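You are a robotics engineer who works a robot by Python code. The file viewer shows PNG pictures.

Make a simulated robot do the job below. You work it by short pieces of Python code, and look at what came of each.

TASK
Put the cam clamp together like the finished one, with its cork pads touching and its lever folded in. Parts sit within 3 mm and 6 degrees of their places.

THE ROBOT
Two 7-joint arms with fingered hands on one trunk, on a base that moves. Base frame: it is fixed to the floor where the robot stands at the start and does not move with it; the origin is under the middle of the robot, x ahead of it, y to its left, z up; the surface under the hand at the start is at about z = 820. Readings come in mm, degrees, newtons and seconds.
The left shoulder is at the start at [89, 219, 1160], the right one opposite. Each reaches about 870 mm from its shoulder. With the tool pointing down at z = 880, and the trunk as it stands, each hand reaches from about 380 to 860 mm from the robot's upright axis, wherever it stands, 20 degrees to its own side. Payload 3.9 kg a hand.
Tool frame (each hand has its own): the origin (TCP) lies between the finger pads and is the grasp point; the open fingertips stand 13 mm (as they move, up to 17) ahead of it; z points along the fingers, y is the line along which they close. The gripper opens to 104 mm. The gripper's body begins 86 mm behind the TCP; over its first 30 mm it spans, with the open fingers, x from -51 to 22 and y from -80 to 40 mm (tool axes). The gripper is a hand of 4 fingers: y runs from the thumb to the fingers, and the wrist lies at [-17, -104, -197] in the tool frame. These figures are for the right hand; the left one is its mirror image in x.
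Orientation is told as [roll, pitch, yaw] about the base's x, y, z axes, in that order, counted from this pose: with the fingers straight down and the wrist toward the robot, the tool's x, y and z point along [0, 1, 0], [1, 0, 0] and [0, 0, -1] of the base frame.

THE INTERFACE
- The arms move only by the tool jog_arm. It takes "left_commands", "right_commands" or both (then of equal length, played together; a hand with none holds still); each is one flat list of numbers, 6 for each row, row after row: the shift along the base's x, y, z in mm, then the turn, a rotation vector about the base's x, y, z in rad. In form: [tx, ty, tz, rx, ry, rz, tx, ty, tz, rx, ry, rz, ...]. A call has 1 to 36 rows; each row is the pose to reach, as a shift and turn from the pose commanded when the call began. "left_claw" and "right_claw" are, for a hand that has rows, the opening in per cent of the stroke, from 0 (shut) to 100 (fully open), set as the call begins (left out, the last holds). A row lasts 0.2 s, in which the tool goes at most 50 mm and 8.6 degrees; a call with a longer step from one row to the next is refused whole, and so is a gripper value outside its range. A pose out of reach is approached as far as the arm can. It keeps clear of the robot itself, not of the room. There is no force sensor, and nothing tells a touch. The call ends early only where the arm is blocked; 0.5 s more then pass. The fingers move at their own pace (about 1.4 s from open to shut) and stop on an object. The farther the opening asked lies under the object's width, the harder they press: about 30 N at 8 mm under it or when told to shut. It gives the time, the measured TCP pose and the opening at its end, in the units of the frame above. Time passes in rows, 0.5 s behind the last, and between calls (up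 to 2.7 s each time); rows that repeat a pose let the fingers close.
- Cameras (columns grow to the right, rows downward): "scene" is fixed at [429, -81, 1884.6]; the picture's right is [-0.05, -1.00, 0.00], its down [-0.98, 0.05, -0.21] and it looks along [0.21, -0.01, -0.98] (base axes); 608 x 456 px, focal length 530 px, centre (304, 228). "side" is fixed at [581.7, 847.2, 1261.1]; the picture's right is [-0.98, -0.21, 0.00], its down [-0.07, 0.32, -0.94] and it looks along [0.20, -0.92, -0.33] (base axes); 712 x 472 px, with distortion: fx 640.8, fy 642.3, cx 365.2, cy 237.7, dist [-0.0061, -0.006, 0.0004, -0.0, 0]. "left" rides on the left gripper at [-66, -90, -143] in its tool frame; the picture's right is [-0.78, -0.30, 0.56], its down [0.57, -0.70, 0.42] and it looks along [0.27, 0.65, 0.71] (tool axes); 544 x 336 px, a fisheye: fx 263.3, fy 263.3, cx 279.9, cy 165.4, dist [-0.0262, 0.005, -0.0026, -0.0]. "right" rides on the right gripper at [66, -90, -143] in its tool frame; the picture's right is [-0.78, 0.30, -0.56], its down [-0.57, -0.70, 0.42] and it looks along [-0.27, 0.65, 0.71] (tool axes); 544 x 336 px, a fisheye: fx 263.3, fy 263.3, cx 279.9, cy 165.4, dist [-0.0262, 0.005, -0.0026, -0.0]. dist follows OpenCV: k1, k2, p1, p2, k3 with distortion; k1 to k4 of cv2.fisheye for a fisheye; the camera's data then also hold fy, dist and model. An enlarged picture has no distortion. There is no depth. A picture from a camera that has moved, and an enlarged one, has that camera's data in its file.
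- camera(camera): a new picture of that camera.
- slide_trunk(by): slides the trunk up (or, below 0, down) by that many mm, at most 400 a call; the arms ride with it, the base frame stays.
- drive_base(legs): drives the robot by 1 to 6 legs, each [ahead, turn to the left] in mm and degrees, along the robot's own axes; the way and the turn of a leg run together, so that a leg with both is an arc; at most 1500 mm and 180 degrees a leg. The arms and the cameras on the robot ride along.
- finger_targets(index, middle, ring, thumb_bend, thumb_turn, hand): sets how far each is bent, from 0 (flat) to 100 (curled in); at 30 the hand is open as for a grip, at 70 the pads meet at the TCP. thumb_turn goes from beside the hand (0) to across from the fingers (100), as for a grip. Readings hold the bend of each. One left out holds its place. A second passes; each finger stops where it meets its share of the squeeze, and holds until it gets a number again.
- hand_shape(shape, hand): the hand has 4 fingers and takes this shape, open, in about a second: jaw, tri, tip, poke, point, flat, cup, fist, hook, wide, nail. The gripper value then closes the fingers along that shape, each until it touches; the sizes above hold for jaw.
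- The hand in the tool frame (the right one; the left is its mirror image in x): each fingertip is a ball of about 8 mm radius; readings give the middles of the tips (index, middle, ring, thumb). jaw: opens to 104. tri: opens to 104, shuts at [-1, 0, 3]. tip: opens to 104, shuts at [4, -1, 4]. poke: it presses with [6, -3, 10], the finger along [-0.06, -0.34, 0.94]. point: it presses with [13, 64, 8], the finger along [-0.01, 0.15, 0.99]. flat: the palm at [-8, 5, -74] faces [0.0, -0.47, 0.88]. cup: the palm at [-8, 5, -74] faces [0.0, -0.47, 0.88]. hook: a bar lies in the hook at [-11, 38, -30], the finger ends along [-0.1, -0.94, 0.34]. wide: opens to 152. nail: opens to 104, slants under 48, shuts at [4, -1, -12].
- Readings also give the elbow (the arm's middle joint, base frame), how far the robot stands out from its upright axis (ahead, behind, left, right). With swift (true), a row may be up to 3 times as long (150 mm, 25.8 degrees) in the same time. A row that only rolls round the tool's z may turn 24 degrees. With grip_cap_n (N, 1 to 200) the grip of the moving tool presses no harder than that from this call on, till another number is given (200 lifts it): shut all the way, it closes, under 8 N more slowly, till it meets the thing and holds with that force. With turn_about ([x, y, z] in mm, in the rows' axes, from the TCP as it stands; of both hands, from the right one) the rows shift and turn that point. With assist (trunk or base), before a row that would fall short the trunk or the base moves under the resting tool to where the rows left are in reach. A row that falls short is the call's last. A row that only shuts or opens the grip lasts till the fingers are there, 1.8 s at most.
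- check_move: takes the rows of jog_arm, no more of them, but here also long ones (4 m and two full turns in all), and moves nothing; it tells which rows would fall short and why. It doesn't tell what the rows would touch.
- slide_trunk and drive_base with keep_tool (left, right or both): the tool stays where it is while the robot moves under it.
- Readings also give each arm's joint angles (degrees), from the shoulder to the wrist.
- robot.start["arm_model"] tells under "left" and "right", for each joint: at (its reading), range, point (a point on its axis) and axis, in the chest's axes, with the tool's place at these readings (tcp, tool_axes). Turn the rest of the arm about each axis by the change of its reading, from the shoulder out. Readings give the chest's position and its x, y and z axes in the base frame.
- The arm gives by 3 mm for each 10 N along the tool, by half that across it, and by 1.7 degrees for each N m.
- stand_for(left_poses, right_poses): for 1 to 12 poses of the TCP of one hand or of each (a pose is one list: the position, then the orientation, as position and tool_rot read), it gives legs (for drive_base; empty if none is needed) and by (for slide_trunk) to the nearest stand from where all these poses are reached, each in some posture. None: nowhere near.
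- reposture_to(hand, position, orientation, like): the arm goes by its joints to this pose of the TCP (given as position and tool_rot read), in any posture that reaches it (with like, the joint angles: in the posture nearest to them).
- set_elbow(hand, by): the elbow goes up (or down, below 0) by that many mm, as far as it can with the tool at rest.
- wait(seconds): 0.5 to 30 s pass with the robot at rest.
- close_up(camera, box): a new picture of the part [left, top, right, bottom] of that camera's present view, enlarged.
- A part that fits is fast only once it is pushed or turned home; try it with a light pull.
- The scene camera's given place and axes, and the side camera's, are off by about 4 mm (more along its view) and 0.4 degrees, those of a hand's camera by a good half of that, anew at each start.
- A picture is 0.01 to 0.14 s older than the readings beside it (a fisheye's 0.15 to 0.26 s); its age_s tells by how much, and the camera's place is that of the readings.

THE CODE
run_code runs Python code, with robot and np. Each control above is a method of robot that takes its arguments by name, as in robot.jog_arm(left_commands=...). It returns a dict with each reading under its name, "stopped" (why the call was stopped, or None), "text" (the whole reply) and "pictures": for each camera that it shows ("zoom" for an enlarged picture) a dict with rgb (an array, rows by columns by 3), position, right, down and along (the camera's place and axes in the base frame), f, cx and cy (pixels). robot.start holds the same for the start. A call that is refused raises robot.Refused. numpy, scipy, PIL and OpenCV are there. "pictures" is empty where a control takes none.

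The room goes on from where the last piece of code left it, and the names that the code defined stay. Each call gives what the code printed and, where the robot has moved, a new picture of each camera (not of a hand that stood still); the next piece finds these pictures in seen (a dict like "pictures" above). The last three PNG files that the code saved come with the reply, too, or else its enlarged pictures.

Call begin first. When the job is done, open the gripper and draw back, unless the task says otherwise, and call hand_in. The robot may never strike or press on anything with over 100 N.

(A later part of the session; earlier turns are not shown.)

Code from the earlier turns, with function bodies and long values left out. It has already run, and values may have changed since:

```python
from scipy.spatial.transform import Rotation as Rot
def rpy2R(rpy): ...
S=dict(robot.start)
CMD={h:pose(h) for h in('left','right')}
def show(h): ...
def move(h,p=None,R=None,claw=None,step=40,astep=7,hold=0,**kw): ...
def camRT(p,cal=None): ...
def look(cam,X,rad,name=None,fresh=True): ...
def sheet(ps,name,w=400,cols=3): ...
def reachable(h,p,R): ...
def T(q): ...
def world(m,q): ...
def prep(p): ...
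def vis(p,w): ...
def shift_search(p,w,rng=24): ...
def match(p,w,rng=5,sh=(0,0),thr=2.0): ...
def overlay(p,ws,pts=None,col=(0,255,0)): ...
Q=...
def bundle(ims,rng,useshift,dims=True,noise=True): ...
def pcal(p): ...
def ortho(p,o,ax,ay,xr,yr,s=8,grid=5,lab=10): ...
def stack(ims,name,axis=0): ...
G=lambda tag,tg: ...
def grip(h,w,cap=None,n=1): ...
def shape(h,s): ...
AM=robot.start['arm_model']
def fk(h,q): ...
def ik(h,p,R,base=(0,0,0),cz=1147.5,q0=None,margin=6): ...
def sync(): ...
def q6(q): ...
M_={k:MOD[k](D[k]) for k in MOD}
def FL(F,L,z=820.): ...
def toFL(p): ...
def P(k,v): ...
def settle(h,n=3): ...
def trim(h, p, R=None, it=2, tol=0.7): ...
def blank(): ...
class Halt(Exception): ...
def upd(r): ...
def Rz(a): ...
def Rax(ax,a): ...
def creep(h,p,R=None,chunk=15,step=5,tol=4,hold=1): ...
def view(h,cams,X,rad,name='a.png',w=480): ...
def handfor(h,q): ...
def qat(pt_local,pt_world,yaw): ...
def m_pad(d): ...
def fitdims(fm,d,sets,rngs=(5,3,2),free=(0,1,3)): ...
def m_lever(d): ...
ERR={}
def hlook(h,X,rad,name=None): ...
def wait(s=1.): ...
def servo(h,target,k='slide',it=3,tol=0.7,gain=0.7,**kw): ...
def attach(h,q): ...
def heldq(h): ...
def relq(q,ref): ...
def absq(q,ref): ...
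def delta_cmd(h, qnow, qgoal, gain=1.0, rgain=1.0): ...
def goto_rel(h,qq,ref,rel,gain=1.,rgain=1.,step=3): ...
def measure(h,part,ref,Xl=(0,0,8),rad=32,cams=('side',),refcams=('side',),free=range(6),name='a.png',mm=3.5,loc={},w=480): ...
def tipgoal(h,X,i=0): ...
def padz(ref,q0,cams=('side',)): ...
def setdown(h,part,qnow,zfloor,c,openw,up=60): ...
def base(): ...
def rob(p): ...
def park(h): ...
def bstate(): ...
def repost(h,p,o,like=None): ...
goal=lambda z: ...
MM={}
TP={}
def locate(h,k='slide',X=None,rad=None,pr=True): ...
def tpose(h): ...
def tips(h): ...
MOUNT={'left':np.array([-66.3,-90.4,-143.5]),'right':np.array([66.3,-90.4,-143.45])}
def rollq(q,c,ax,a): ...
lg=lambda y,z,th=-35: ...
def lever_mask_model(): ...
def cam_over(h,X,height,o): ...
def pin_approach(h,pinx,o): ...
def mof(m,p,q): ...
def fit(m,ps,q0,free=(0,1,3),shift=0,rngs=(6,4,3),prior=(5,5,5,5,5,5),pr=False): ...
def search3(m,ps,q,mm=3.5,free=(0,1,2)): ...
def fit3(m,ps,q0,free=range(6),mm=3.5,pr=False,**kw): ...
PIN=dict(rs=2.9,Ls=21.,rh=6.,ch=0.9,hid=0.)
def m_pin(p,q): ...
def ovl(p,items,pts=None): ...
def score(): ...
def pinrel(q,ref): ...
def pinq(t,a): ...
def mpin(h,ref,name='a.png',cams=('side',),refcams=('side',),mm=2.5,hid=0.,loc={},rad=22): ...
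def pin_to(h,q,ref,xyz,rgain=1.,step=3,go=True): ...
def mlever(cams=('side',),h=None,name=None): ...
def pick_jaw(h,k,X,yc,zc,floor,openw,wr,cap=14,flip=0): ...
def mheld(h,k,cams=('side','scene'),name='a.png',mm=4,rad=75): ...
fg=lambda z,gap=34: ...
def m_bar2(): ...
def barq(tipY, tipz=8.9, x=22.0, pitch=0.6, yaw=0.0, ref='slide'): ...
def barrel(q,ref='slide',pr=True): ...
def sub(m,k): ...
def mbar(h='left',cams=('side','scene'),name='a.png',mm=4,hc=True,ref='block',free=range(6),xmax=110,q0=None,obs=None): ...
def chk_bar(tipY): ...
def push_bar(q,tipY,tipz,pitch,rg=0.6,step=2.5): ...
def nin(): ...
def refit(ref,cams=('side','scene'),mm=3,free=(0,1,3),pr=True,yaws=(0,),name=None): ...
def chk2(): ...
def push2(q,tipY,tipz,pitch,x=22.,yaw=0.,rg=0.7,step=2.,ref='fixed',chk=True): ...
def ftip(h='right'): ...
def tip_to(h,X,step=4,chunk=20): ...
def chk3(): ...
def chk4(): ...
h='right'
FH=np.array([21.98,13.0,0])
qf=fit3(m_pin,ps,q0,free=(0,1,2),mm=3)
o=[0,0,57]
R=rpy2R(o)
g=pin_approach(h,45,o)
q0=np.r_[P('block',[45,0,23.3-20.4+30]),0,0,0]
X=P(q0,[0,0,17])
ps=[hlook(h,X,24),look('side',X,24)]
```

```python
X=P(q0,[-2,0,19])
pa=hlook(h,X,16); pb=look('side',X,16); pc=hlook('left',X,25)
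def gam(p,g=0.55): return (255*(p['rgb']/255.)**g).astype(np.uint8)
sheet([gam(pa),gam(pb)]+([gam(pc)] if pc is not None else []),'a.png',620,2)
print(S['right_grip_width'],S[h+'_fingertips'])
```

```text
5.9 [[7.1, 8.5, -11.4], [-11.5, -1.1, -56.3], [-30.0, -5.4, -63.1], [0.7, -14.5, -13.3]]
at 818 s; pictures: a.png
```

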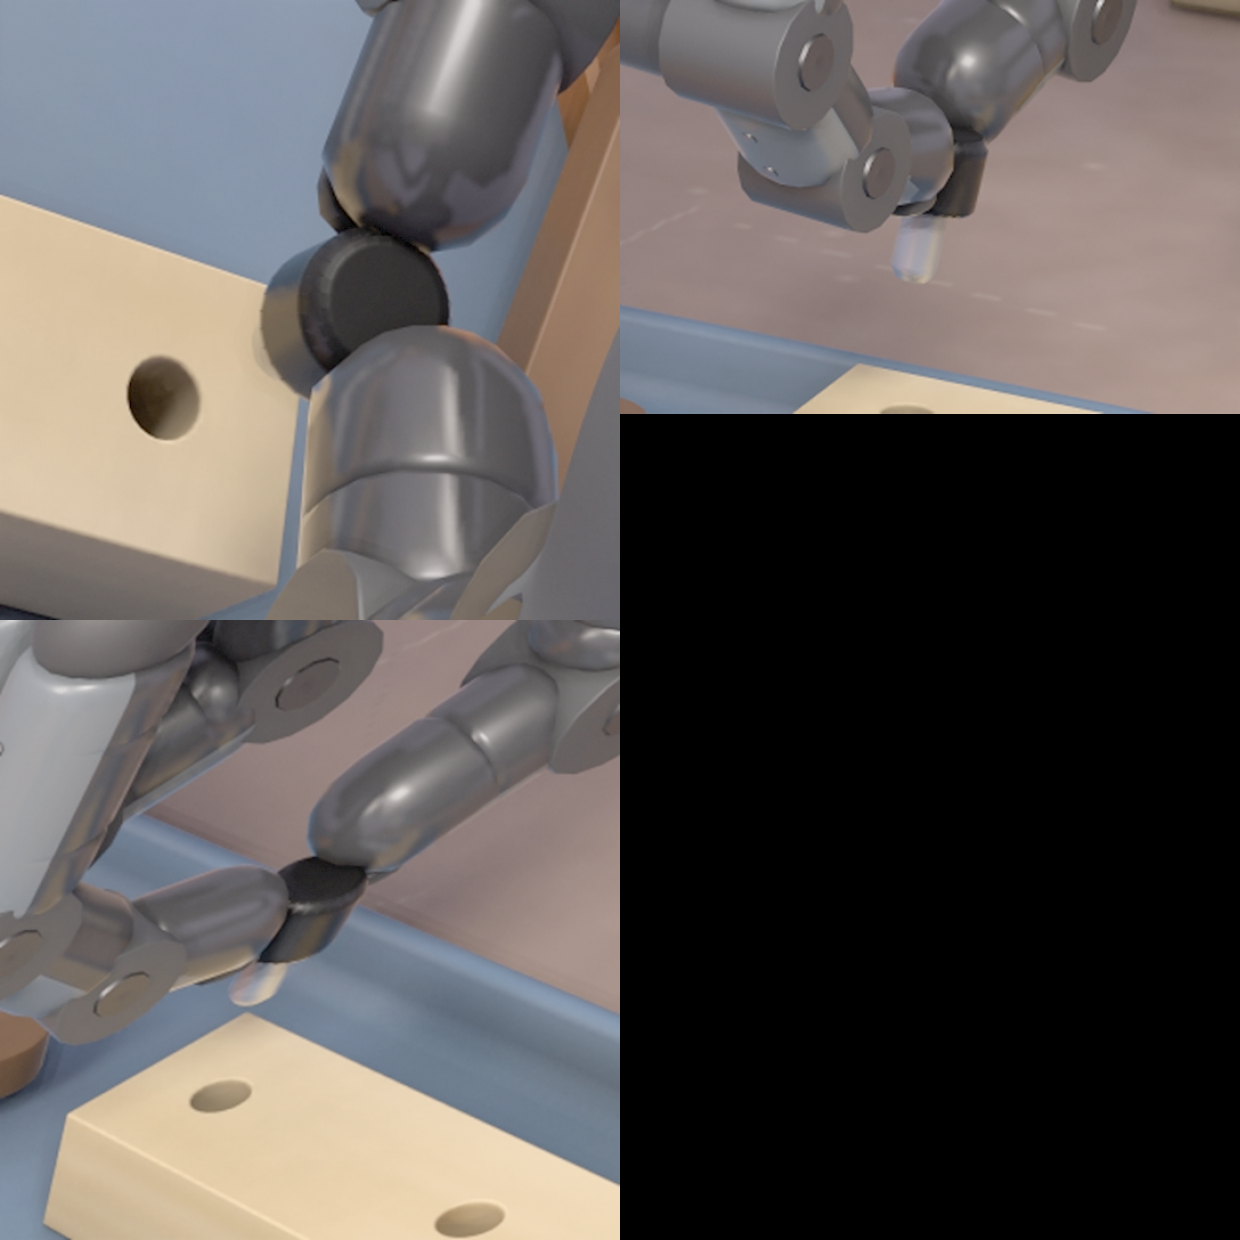

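```python
locate('left','slide',pr=True); 
def bestpin(ps,q0,Lss=(None,),tilts=((0,0),),mm=3):
    best=None
    for Ls in Lss:
        if Ls is not None: PIN['Ls']=Ls
        for a,b in tilts:
            qi=rollq(rollq(q0,[0,0,PIN['Ls']+5],np.array([1.,0,0]),a),[0,0,PIN['Ls']+5],np.array([0,1.,0]),b) if (a or b) else q0.copy()
            qi[3]=0
            q=fit3(m_pin,ps,qi,free=(0,1,2,4,5),mm=mm); n=nin()
            if best is None or n>best[0]: best=(n,q,fit3.stat,PIN['Ls'])
    return best
pa=hlook(h,X,20); pb=look('side',X,20); pc=hlook('left',X,25)
ps=[pa,pb,pc]
head=P(q0,[0,0,20.4+5])+[-2.5,-0.5,-1.5]
for Ls in (9,10,11,12,13):
    PIN['Ls']=Ls; b=bestpin(ps,np.r_[head-[0,0,Ls+5],0,0,0],tilts=((0,0),(0,-8),(8,-8),(-8,-8),(15,-8))); print(Ls,b)
    if Ls==9 or b[0]>bb[0]: bb=b
PIN['Ls']=bb[3]; qp=bb[1]
sheet([ovl(p,[('pin',qp)]) for p in ps],'a.png',500,3)
```

```text
true [ 560.84  270.11 1129.43] pic err [ 0.88 -0.54  1.18] true-cmd [ 0.84  0.11 -0.57] ['left 95/113']
9 (116, array([ 678.27, -178.88,  867.01,    0.  ,   10.1 ,   -9.08]), ['right 22/42', 'side 43/70', 'left 51/70'], 9)
10 (110, array([ 678.47, -179.55,  866.55,    0.  ,    4.3 ,   -9.99]), ['right 14/42', 'side 48/70', 'left 48/70'], 10)
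11 (98, array([ 678.69, -179.13,  865.18,    0.  ,    7.93,   -9.8 ]), ['right 21/42', 'side 36/70', 'left 41/70'], 11)
12 (107, array([ 678.29, -179.57,  866.85,    0.  ,   -6.82,   -9.8 ]), ['right 26/70', 'side 41/70', 'left 40/70'], 12)
13 (96, array([ 678.46, -180.1 ,  866.67,    0.  ,   -8.19,  -10.24]), ['right 25/70', 'side 35/70', 'left 36/70'], 13)
at 818 s; pictures: a.png
```

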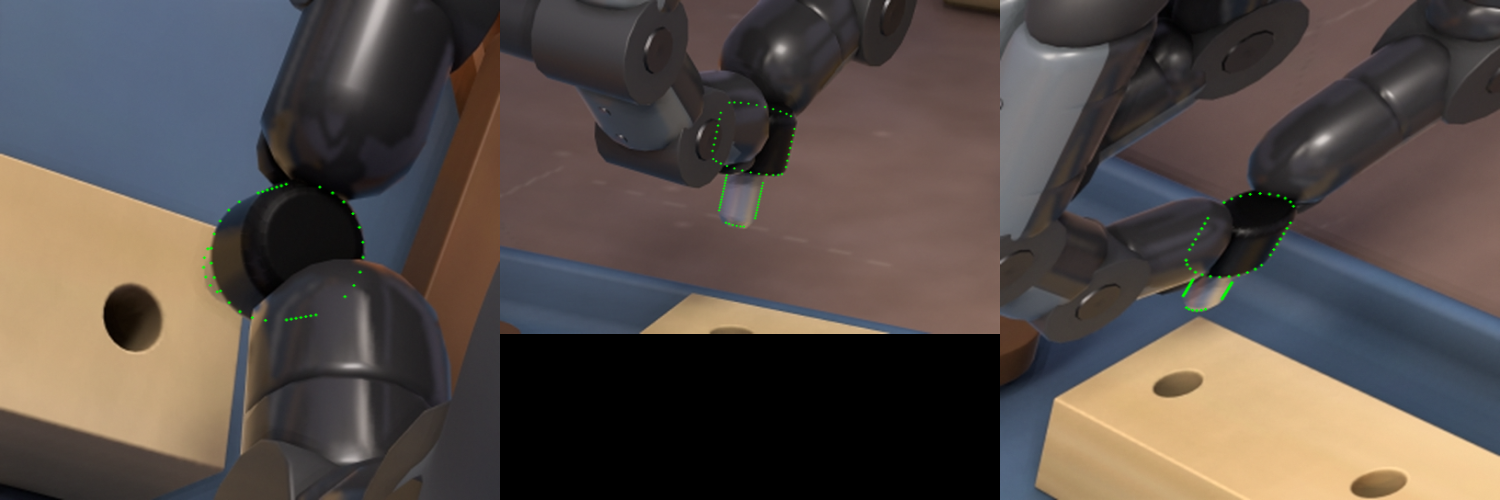

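```python
for Ls in (8.5,9,9.5,10):
    PIN['Ls']=Ls; q=fit3(m_pin,ps,qp,free=(0,1,2,4,5),mm=1.5); print(Ls,q,fit3.stat,nin())
PIN['Ls']=9.; attach(h,qp)
wait(2.)
ps2=[hlook(h,X,20),look('side',X,20),hlook('left',X,25)]
q=fit3(m_pin,ps2,qp,free=(0,1,2,4,5),mm=1.5); print(q,q-qp,fit3.stat,S['right_grip_width'],S[h+'_fingertips'])
sheet([ovl(p,[('pin',qp)]) for p in ps2],'a.png',500,3)
```

```text
8.5 [ 678.23 -179.1   867.52    0.      9.54   -9.32] ['right 19/42', 'side 45/70', 'left 48/70'] 112
9 [ 678.28 -178.92  867.03    0.      9.92   -9.18] ['right 21/42', 'side 41/70', 'left 49/70'] 111
9.5 [ 678.43 -179.34  866.59    0.      7.89   -9.66] ['right 23/42', 'side 42/70', 'left 47/70'] 112
10 [ 678.58 -179.68  866.25    0.      6.33  -10.26] ['right 21/42', 'side 40/70', 'left 46/70'] 107
[ 678.24 -178.91  866.99    0.      9.6    -9.32] [-0.03 -0.03 -0.02  0.   -0.51 -0.24] ['right 21/42', 'side 40/70', 'left 43/70'] 5.9 [[7.1, 8.5, -11.4], [-11.5, -1.1, -56.3], [-30.0, -5.4, -63.1], [0.7, -14.5, -13.3]]
at 820 s; pictures: scene, side, a.png
```

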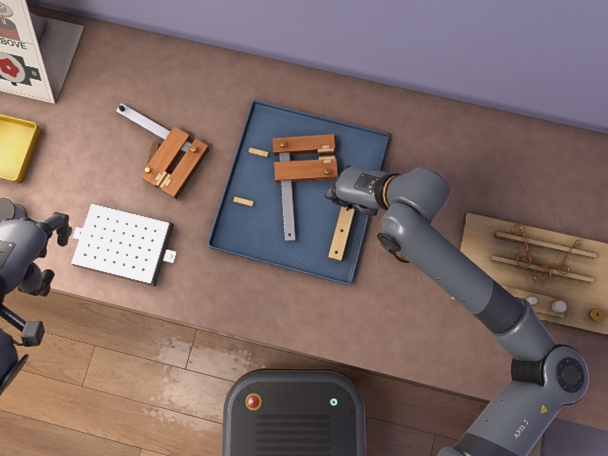

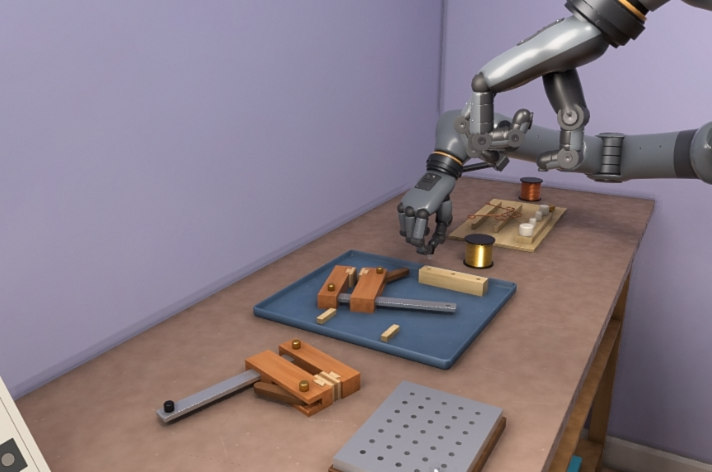

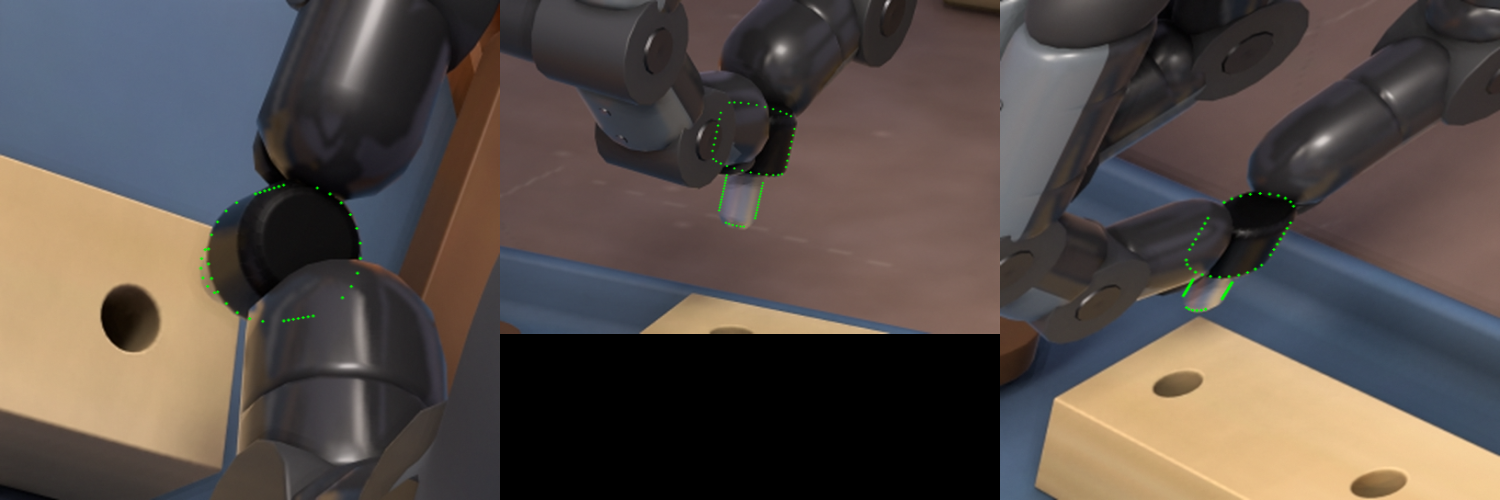

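```python
qp=q.copy(); attach(h,qp)
qb=mbar(h=None,hc=False,q0=Q['bar'],xmax=15,name=None); barrel(qb,'fixed'); Q['bar']=qb.copy()
BH=np.array([-92.83,0,6.]); Xh=P('bar',BH); print(Xh)
for az,d,z,o in ((145,260,930,[0,-35,-25]),(135,260,930,[0,-35,-25]),(135,240,940,[0,-30,-30]),(140,220,940,[0,-30,-15]),(130,260,950,[0,-25,-30])):
    c=Xh+d*np.array([np.cos(np.radians(az)),np.sin(np.radians(az)),0]); c[2]=z; R=rpy2R(o); p=c-R@MOUNT['left']; M=R@MM['left']; v=M.T@(Xh-c)
    print(az,o,p.round(0),np.degrees(np.arctan2(v[:2],v[2])).round(0),ik('left',p,o,*bstate(),q0=S['left_joint angles']))
print(np.array(AM['left']['range']).T)
p_,R_=pin_to(h,qp,'bar',BH+[0,0,25],go=False); print(p_,ik('right',p_,R_,*bstate(),q0=S['right_joint angles']),reachable(h,p_,R_))
```

```text
bar [727.17 -58.55 832.79   1.18   0.61  -0.42] d [-0.2 -0.2 -0.   0.2 -0.   0. ] ['side 58/58', 'scene 34/34', 'side 77/80', 'scene 54/55']
  tip in fixed [22.47 24.86  9.17] yaw -0.08 roll 0.61 pitch -0.42
[634.32 -60.53 838.11]
145 [0, -35, -25] [591.  83. 864.] [ 24. -10.] (14.9, array([ 22.,  93., -57., 138., -37., -33., 115.]))
135 [0, -35, -25] [620. 117. 864.] [ 33. -16.] (0.0, array([ -4.,  77., -26., 138., -11., -30.,  77.]))
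135 [0, -30, -30] [628.  92. 861.] [ 27. -13.] (0.0, array([  8.,  77., -33., 138.,   5., -33.,  65.]))
140 [0, -30, -15] [628. 106. 861.] [ 37. -17.] (11.9, array([ 17.,  80., -46., 138., -11., -47.,  88.]))
130 [0, -25, -30] [624. 125. 858.] [ 29. -20.] (0.0, array([ 10.,  92., -34., 138.,   9., -26.,  73.]))
[[ -66.  -23. -147.    2. -164. -115. -172.]
 [ 170.  147.  147.  144.  164.  115.  172.]]
[640.59 -61.4  870.48] (0.0, array([ 63.,  44., -51., 108.,  77., -80.,  12.])) True
at 821 s; pictures: scene, side, 2117_zoom.png, 2118_zoom.png, 2119_zoom.png
```

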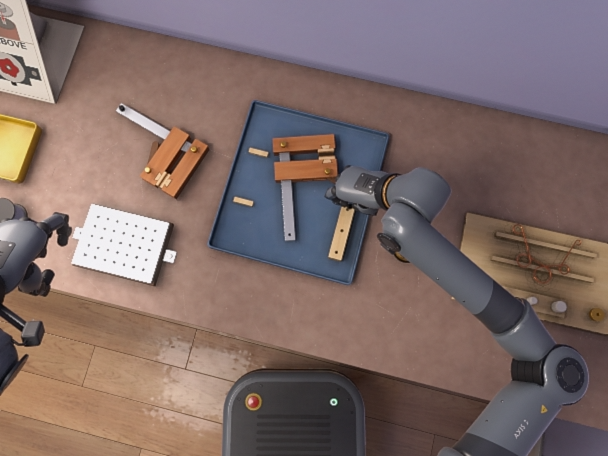

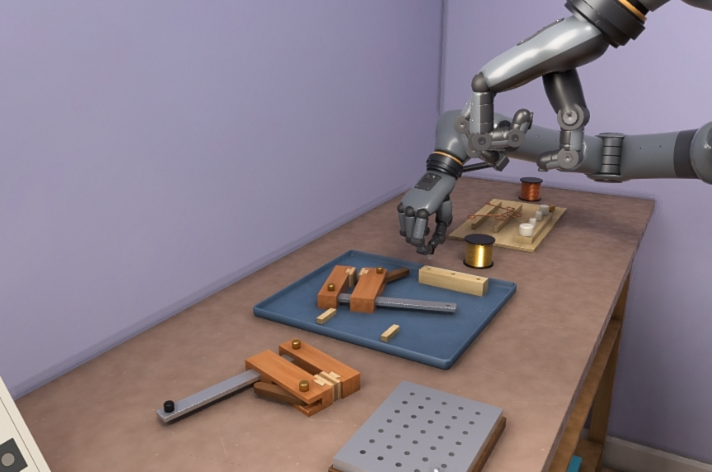

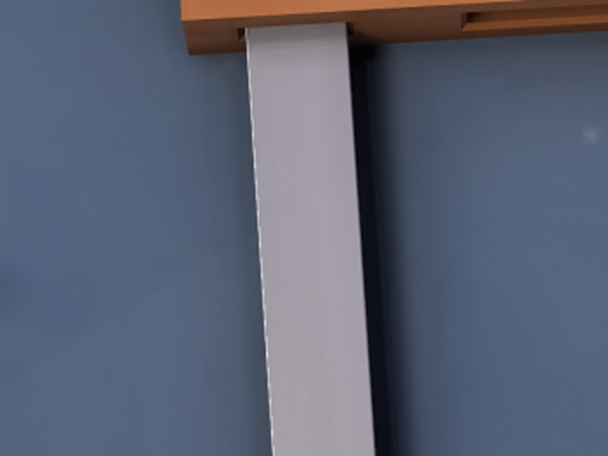

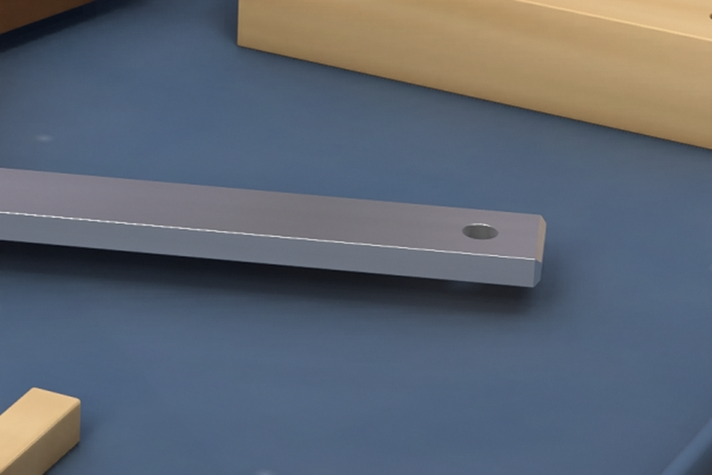

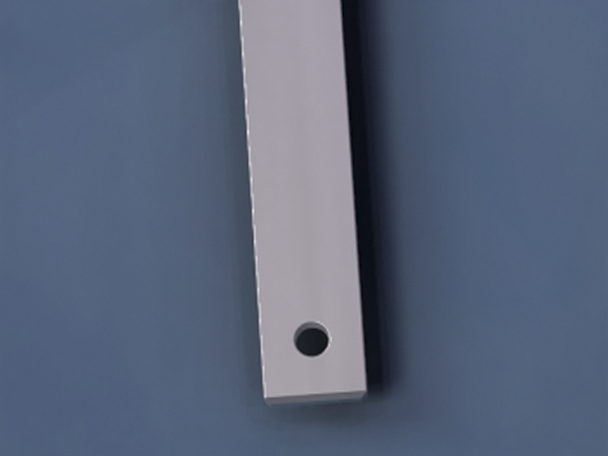

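```python
pa_,Ra_=pin_to(h,qp,'block',[45,0,23.3+19],go=False)
move(h,pa_,Ra_,step=3,astep=2)
move(h,p_+[0,0,6],R_,step=8,astep=2); move(h,p_,R_,step=3,hold=1); wait(.6)
mrear=sub(M_['bar'],M_['bar'][0][:,0]<-35)
def locbar(h='right'):
    p=look(h,P('bar',[-72,0,3]),45)
    q=fit3(mrear,[p],Q['bar'],free=(0,1,2),mm=3,prior=(3,3,3,3,3,3)); e=q[:3]-Q['bar'][:3]
    ERR[h]=e; M,o=camRT(p,np.zeros(6)); R=M@MM[h].T; tp=o-e-R@MOUNT[h]; TP[h]=(tp-CMD[h][0],R@CMD[h][1].T)
    print('true',tp,'pic err',e,'true-cmd',TP[h][0],fit3.stat)
def mp2(hid=0,mm=2,name='a.png',loc='block',free=(0,1,2,4,5)):
    PIN['hid']=hid
    locate(h,loc,pr=False) if loc else locbar()
    locate('left','slide',pr=False)
    R,t=T(heldq(h)); q0=pinq(t,R[:,2]); X=P(q0,[0,0,6+hid/2])
    ps=[p for p in [hlook(h,X,20),look('side',X,20),hlook('left',X,24)] if p is not None]
    q=fit3(m_pin,ps,q0,free=free,mm=mm)
    print('pin rel',pinrel(q,'bar')-np.r_[BH,0,0],'slip',(q-q0).round(1),'w',S[h+'_grip_width'],fit3.stat)
    if name: sheet([overlay(p,[world(mrear,Q['bar']),world(m_pin(p,q),q)]) for p in ps],name,500,3)
    return q
locbar()
qp=mp2(); attach(h,qp); show(h)
```

```text
true [641.38 -60.49 869.2 ] pic err [ 0.08 -0.62  0.81] true-cmd [ 0.79  0.91 -1.28] ['right 37/52']
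pin rel [ 0.3   0.23 25.17  0.71  3.64] slip [-0.6 -0.7  0.   0.  -3.5  0.5] w 5.3 ['right 26/42', 'side 40/70', 'left 15/42']
right [641.9 -60.5 871. ] [ 2.7 12.6 57.4] w 5.3 cmd [640.59 -61.4  870.48] [ 2.51 12.26 57.3 ] t 827.7
at 828 s; pictures: scene, right, side, a.png
```

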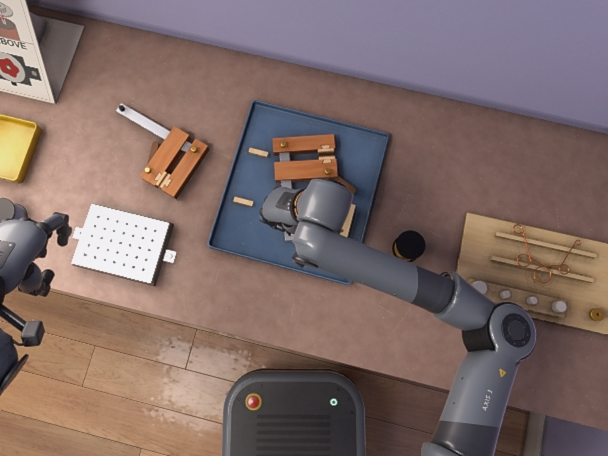

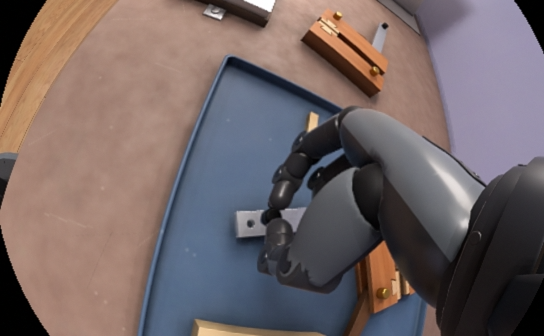

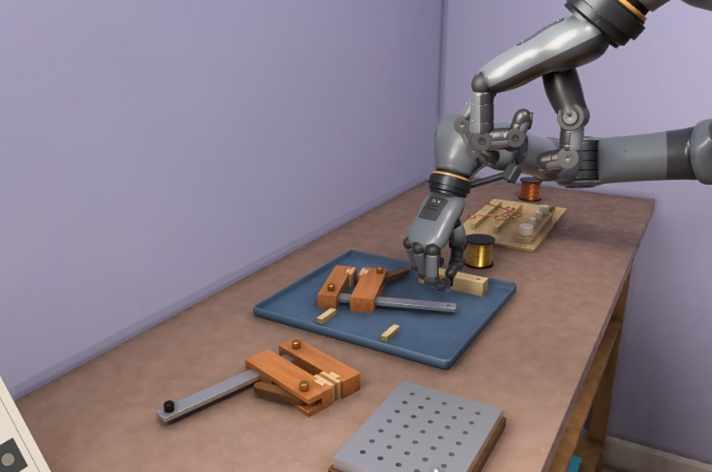

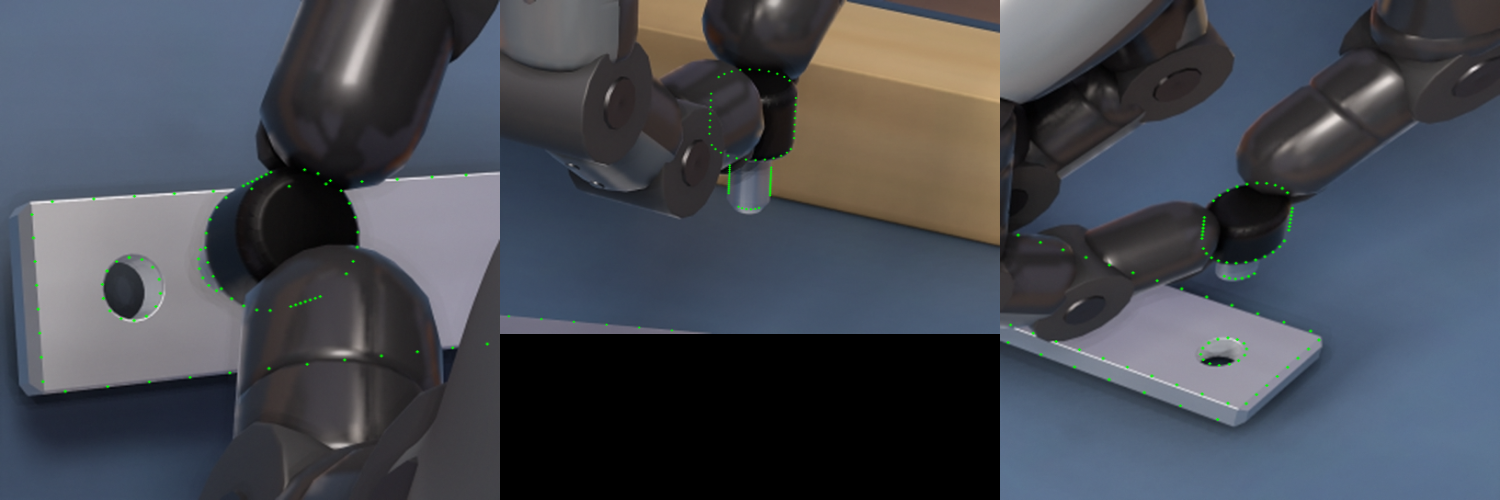

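```python
P57=(CMD[h][0].copy(),CMD[h][1].copy()); qp57=qp.copy()
dR=Rot.from_euler('z',-50,degrees=True).as_matrix(); c=qp[:3]
pr_=c+dR@(CMD[h][0]-c); Rr_=dR@CMD[h][1]
if reachable(h,pr_,Rr_): move(h,pr_,Rr_,step=5,astep=3,hold=1)
wait(.6)
locbar()
for Ls in (9,9.5,10):
    PIN['Ls']=Ls; q=mp2(loc=None,name='a%d.png'%(Ls*2))
```

```text
true [637.31 -65.71 869.33] pic err [0.45 0.21 1.01] true-cmd [-0.44  0.11 -1.15] ['right 49/62']
true [637.39 -65.76 869.06] pic err [0.38 0.26 1.28] true-cmd [-0.37  0.05 -1.42] ['right 49/62']
pin rel [-1.36 -0.07 24.1   3.51  1.56] slip [-0.4  0.1  1.   0.   1.1  0.9] w 5.2 ['right 18/42', 'side 38/70', 'left 55/70']
true [637.38 -65.76 869.07] pic err [0.39 0.26 1.27] true-cmd [-0.38  0.05 -1.41] ['right 48/62']
pin rel [-1.32 -0.28 23.63  3.22  2.45] slip [-0.4 -0.1  0.5  0.   0.2  0.6] w 5.2 ['right 20/42', 'side 40/70', 'left 56/70']
true [637.27 -65.69 869.44] pic err [0.5  0.19 0.91] true-cmd [-0.48  0.12 -1.05] ['right 47/62']
pin rel [-1.19 -0.63 23.36  2.5   4.37] slip [-0.1 -0.5 -0.1  0.  -1.7 -0.2] w 5.2 ['right 20/42', 'side 34/70', 'left 45/70']
at 832 s; pictures: scene, right, side, a18.png, a19.png, a20.png
```

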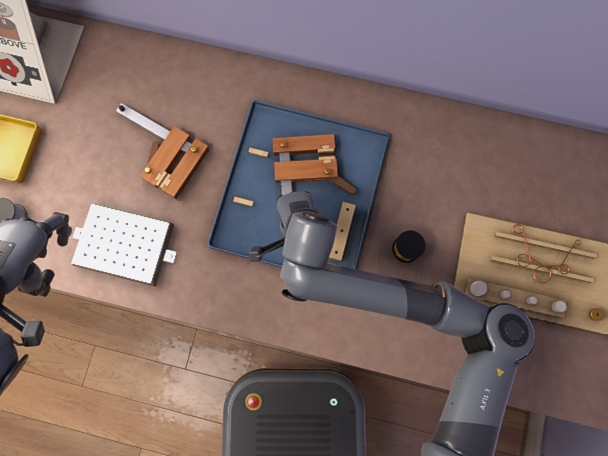

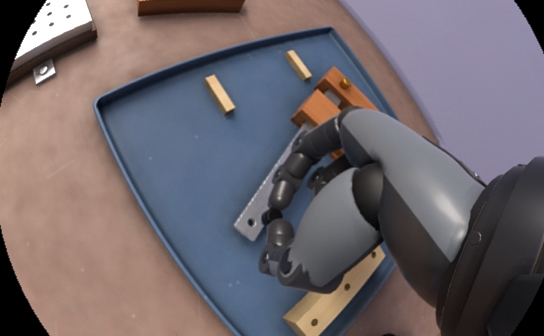

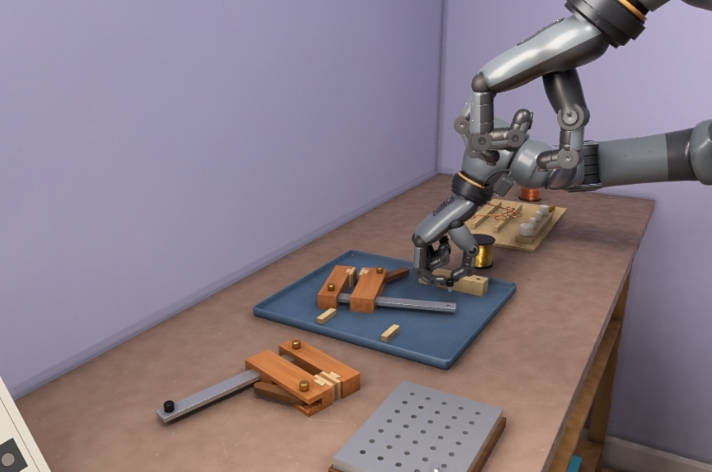

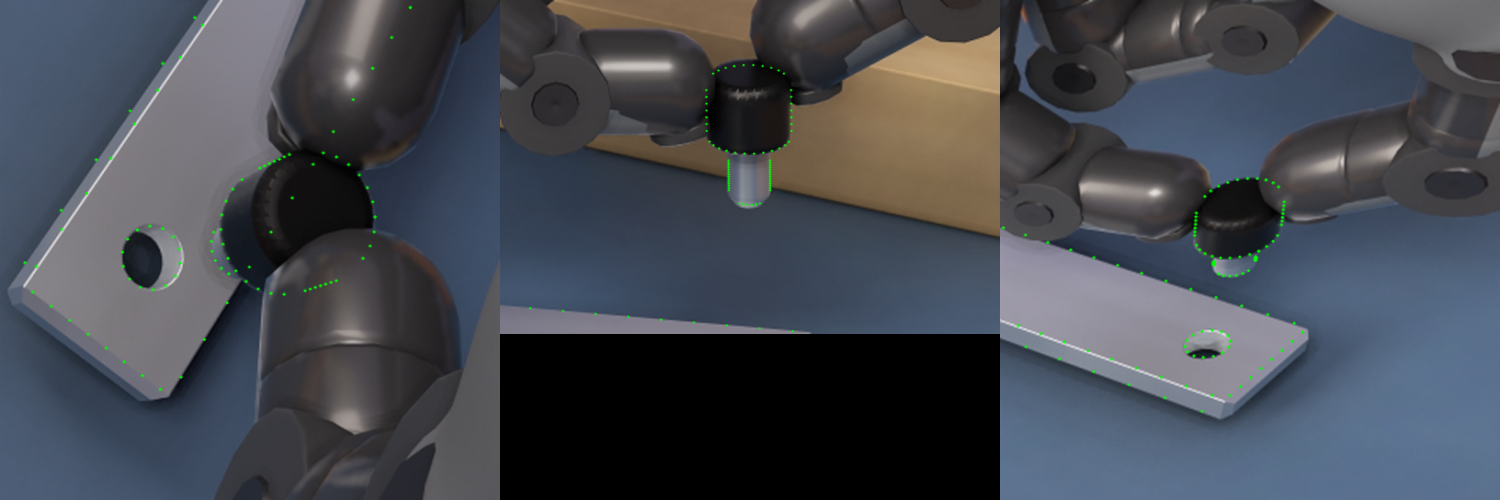

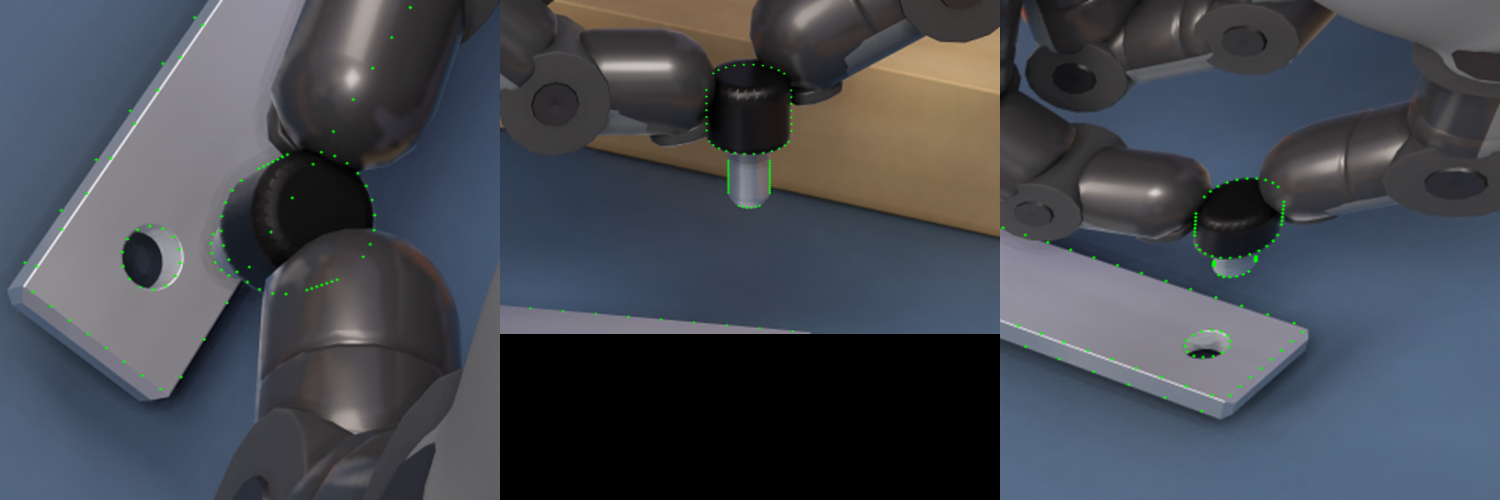

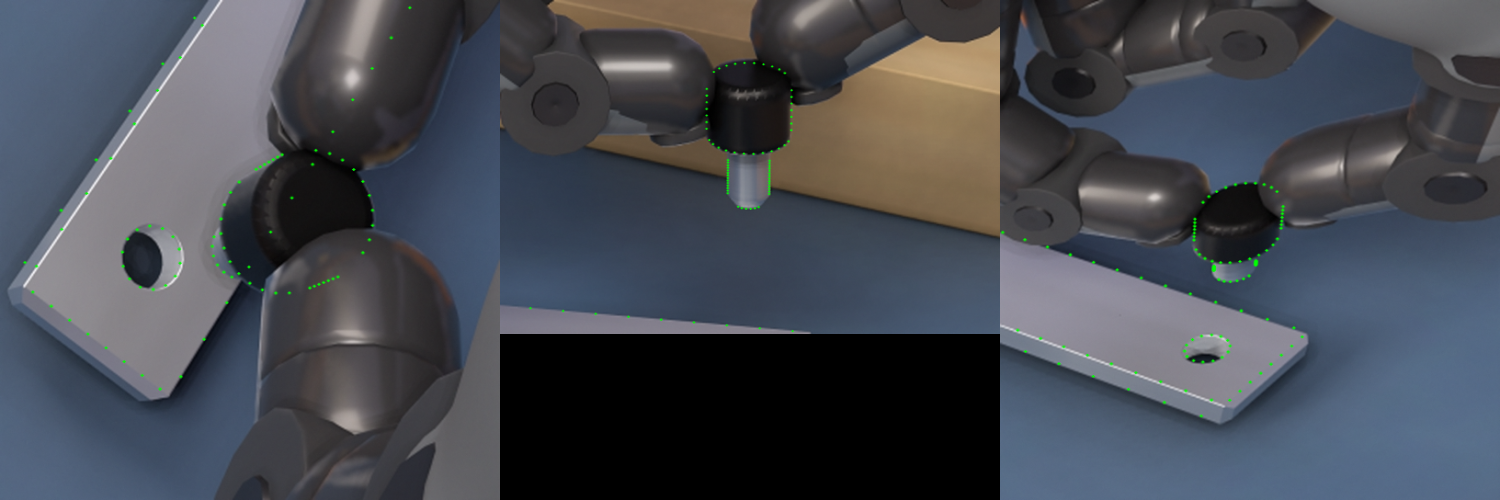

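```python
PIN['Ls']=9.5; PIN['ch']=1.2
qp=mp2(loc=None,name=None); attach(h,qp)
pin_to(h,qp,'bar',BH+[0,0,9],rgain=0.0,step=3); wait(.6); qp=mp2(loc=None,name=None); attach(h,qp)
pin_to(h,qp,'bar',BH+[0,0,2.5],rgain=0.0,step=2); wait(.6); qp=mp2(loc=None); attach(h,qp)
```

```text
true [637.31 -65.71 869.34] pic err [0.46 0.2  1.01] true-cmd [-0.44  0.11 -1.15] ['right 48/62']
pin rel [-1.37 -0.   23.52  3.71  0.85] slip [-0.4  0.1  0.2  0.   1.8  1.1] w 5.2 ['right 17/42', 'side 39/70', 'left 39/70']
true [639.34 -65.86 853.42] pic err [0.05 1.58 2.41] true-cmd [ 0.11 -0.23 -2.56] ['right 45/62']
pin rel [0.08 0.22 9.07 3.75 0.44] slip [-0.4  0.5  1.5  0.   0.3 -0.1] w 5.2 ['right 19/42', 'side 38/70', 'left 53/70']
true [640.26 -65.93 846.  ] pic err [-0.67  1.12  3.13] true-cmd [ 1.05 -0.16 -3.4 ] ['right 37/62']
pin rel [0.49 0.29 2.68 4.39 2.01] slip [-0.5  0.2  1.   0.  -1.7  0.6] w 5.2 ['right 19/42', 'side 38/70', 'left 42/70']
at 836 s; pictures: scene, right, side, a.png
```

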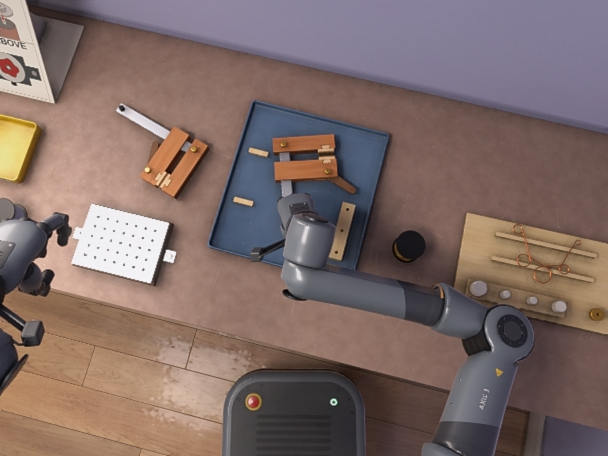

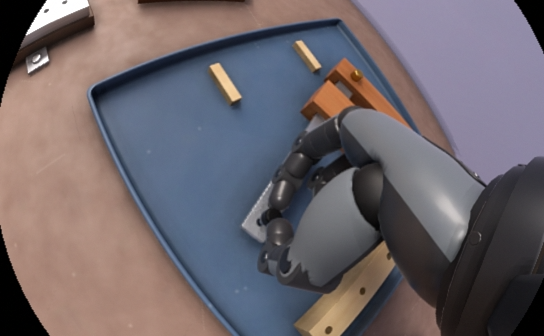

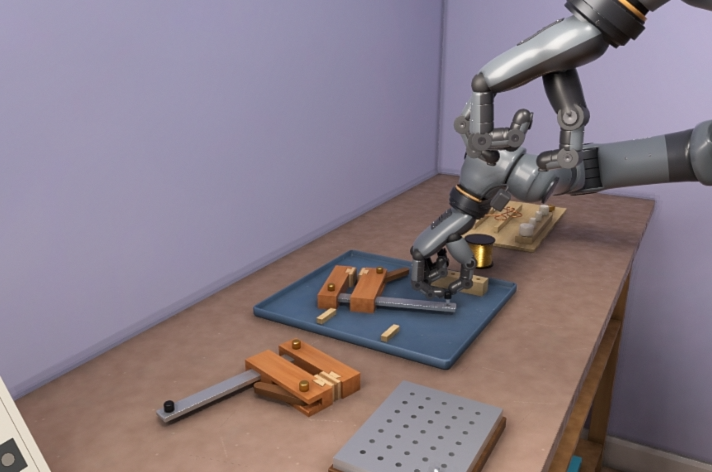

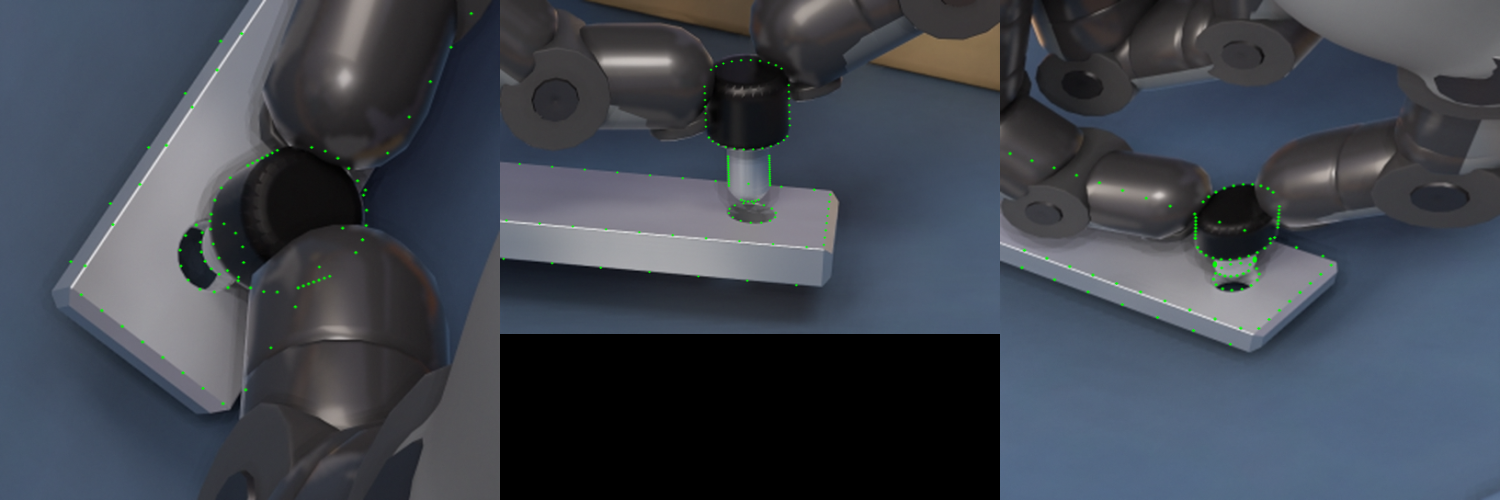

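```python
move(h,CMD[h][0]+[-0.6,-0.2,-5.5],step=1.2,hold=1); wait(.6)
qp=mp2(hid=3,loc=None); attach(h,qp)
```

```text
true [639.28 -65.67 843.34] pic err [ 0.21 -0.75  0.97] true-cmd [ 0.68  0.31 -0.56] ['right 44/62']
pin rel [ 0.23 -0.25 -2.11  4.28  2.9 ] slip [ 0.7 -0.8 -2.1  0.  -0.8 -0. ] w 5.2 ['right 18/36', 'side 42/64', 'left 20/36']
at 838 s; pictures: scene, right, side, a.png
```

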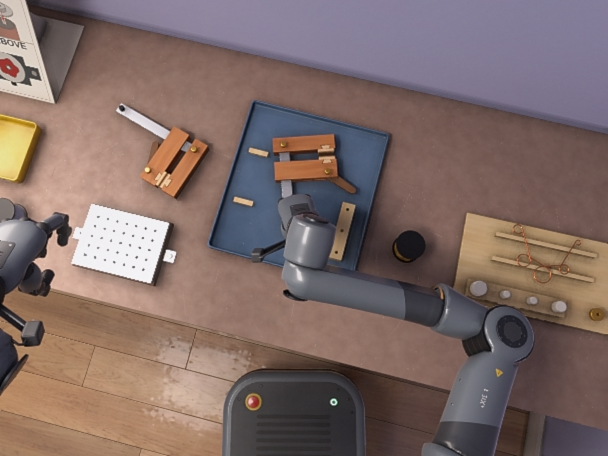

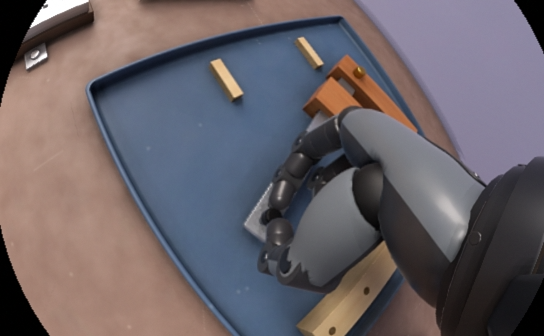

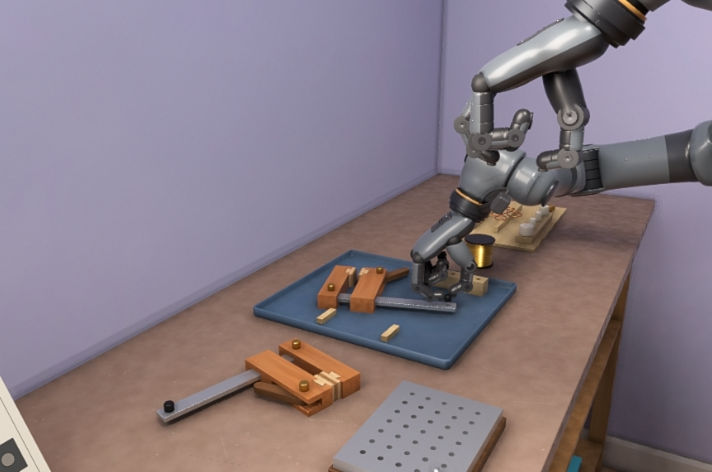

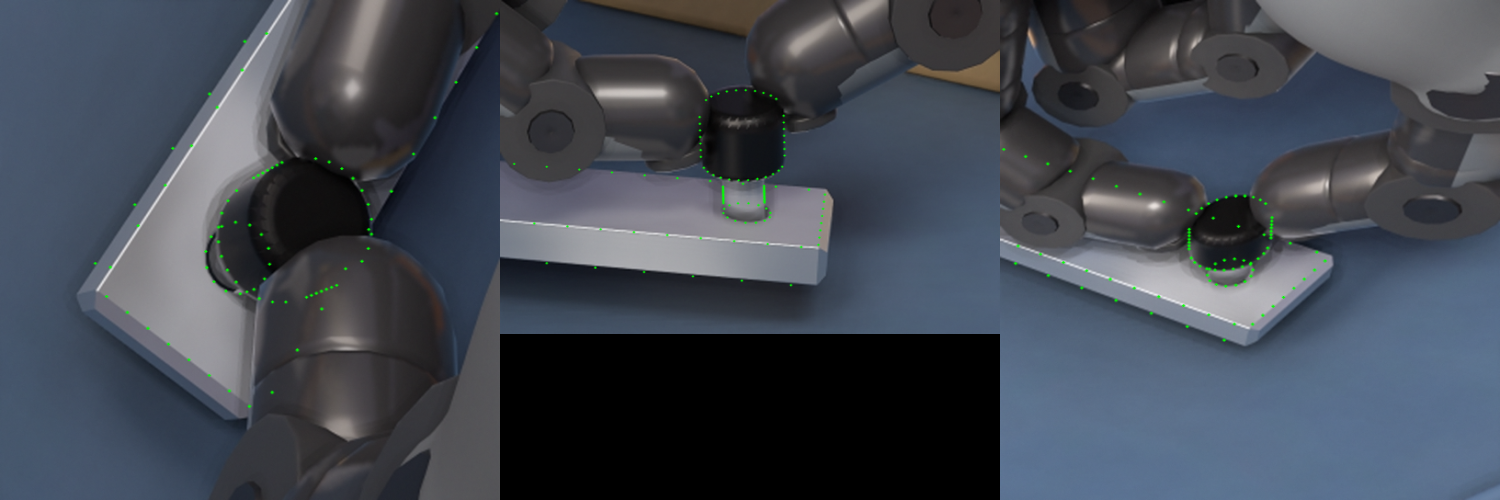

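```python
move(h,CMD[h][0]+[-0.6,-0.1,-4.7],step=1.2,hold=1); wait(.6)
qp=mp2(hid=7,loc=None); attach(h,qp)
```

```text
true [641.18 -65.18 838.94] pic err [-3.64  0.18  0.14] true-cmd [ 3.18  0.89 -0.26] ['right 43/62']
pin rel [-0.43  0.17 -6.42  4.77  6.  ] slip [-2.5 -0.   0.1  0.  -3.1  0.4] w 5.2 ['right 7/36', 'side 12/36', 'left 12/36']
at 839 s; pictures: scene, right, side, a.png
```

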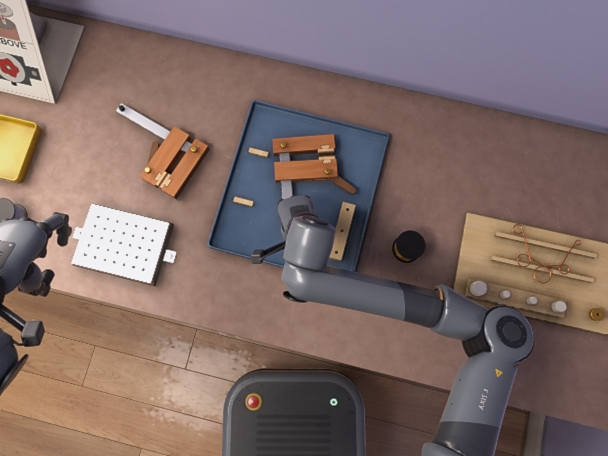

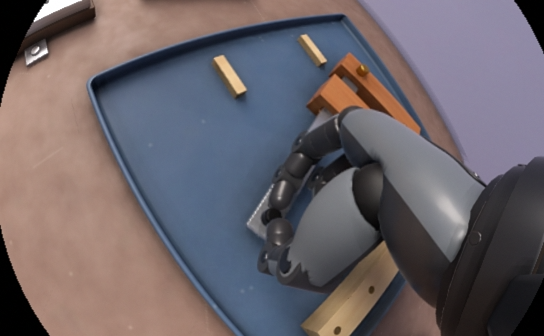

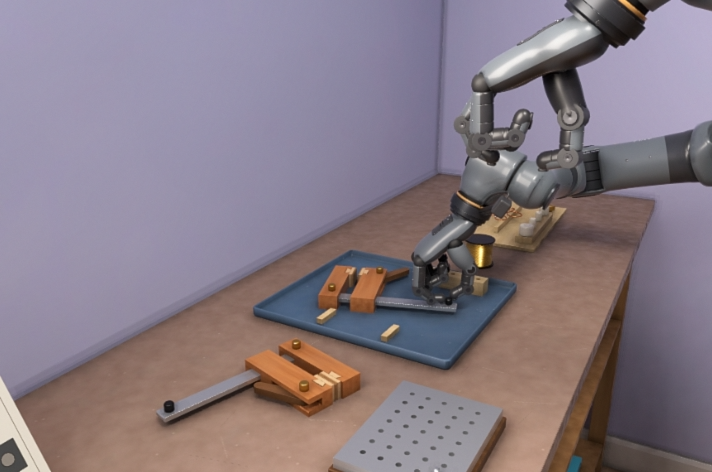

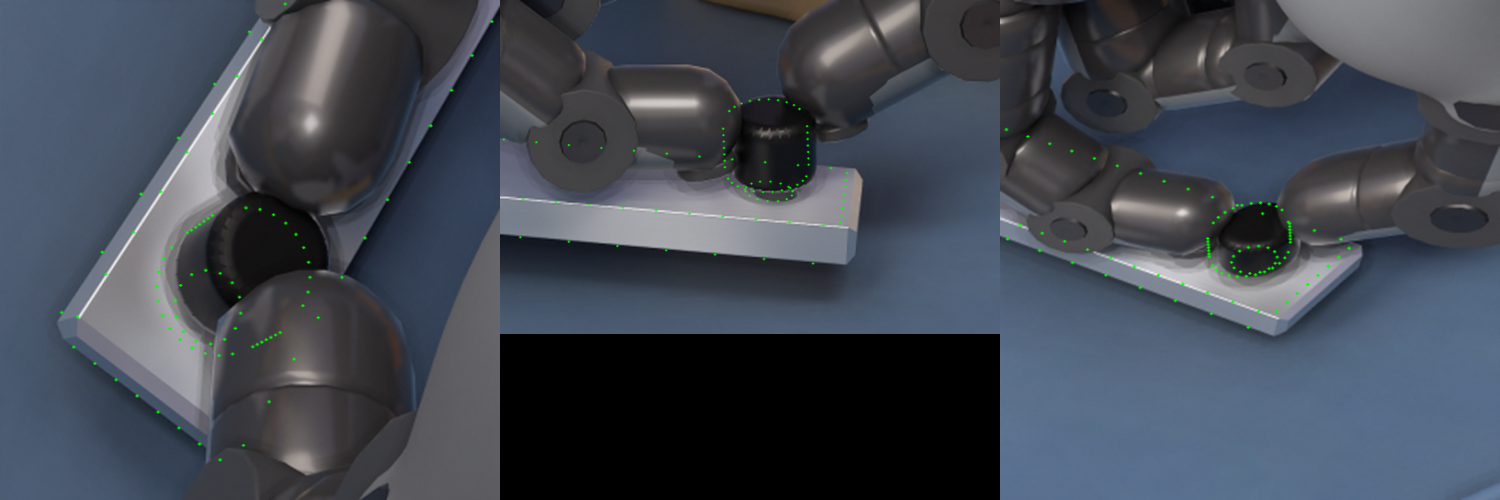

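```python
grip(h,14,cap=5,n=3); grip(h,24,cap=5,n=3); wait(.5)
move(h,CMD[h][0]+[0,0,14],step=3); move(h,CMD[h][0]+[0,0,50],step=10,hold=1); wait(.5)
refit('slide');refit('fixed')
qb=mbar(h=None,hc=False,q0=Q['bar'],xmax=15,name=None); barrel(qb,'fixed'); Q['bar']=qb.copy()
locate(h,'block'); PIN['hid']=9
q0=np.r_[P('bar',BH+[0,0,-9.5]),0,0,0]; X=P(q0,[0,0,12])
ps=[hlook(h,X,20),look('side',X,20),hlook('left',X,24)]
qf=fit3(m_pin,ps,q0,free=(0,1,2),mm=2); print(pinrel(qf,'bar')-np.r_[BH,0,0],fit3.stat)
sheet([ovl(p,[('pin',qf)]) for p in ps],'a.png',500,3)
```

```text
fixed moved [-0.69 -0.31  0.  ] yaw 0.55 ['side 95/119', 'scene 91/107'] 
bar [724.3  -58.2  832.98  -0.57   0.66   0.43] d [-2.9  0.3  0.2 -1.8  0.1  0.9] ['side 56/56', 'scene 3/33', 'side 63/81', 'scene 3/56']
  tip in fixed [25.05 22.99  7.79] yaw -2.38 roll 0.66 pitch 0.43
true [638.21 -65.32 902.83] pic err [-1.53 -0.09 -0.58] true-cmd [ 0.21  0.75 -0.37] ['right 60/108']
[  2.29  -3.22 -10.74  -0.43   0.66] ['right 27/36', 'side 28/36', 'left 9/36']
at 846 s; pictures: scene, right, side, a.png
```

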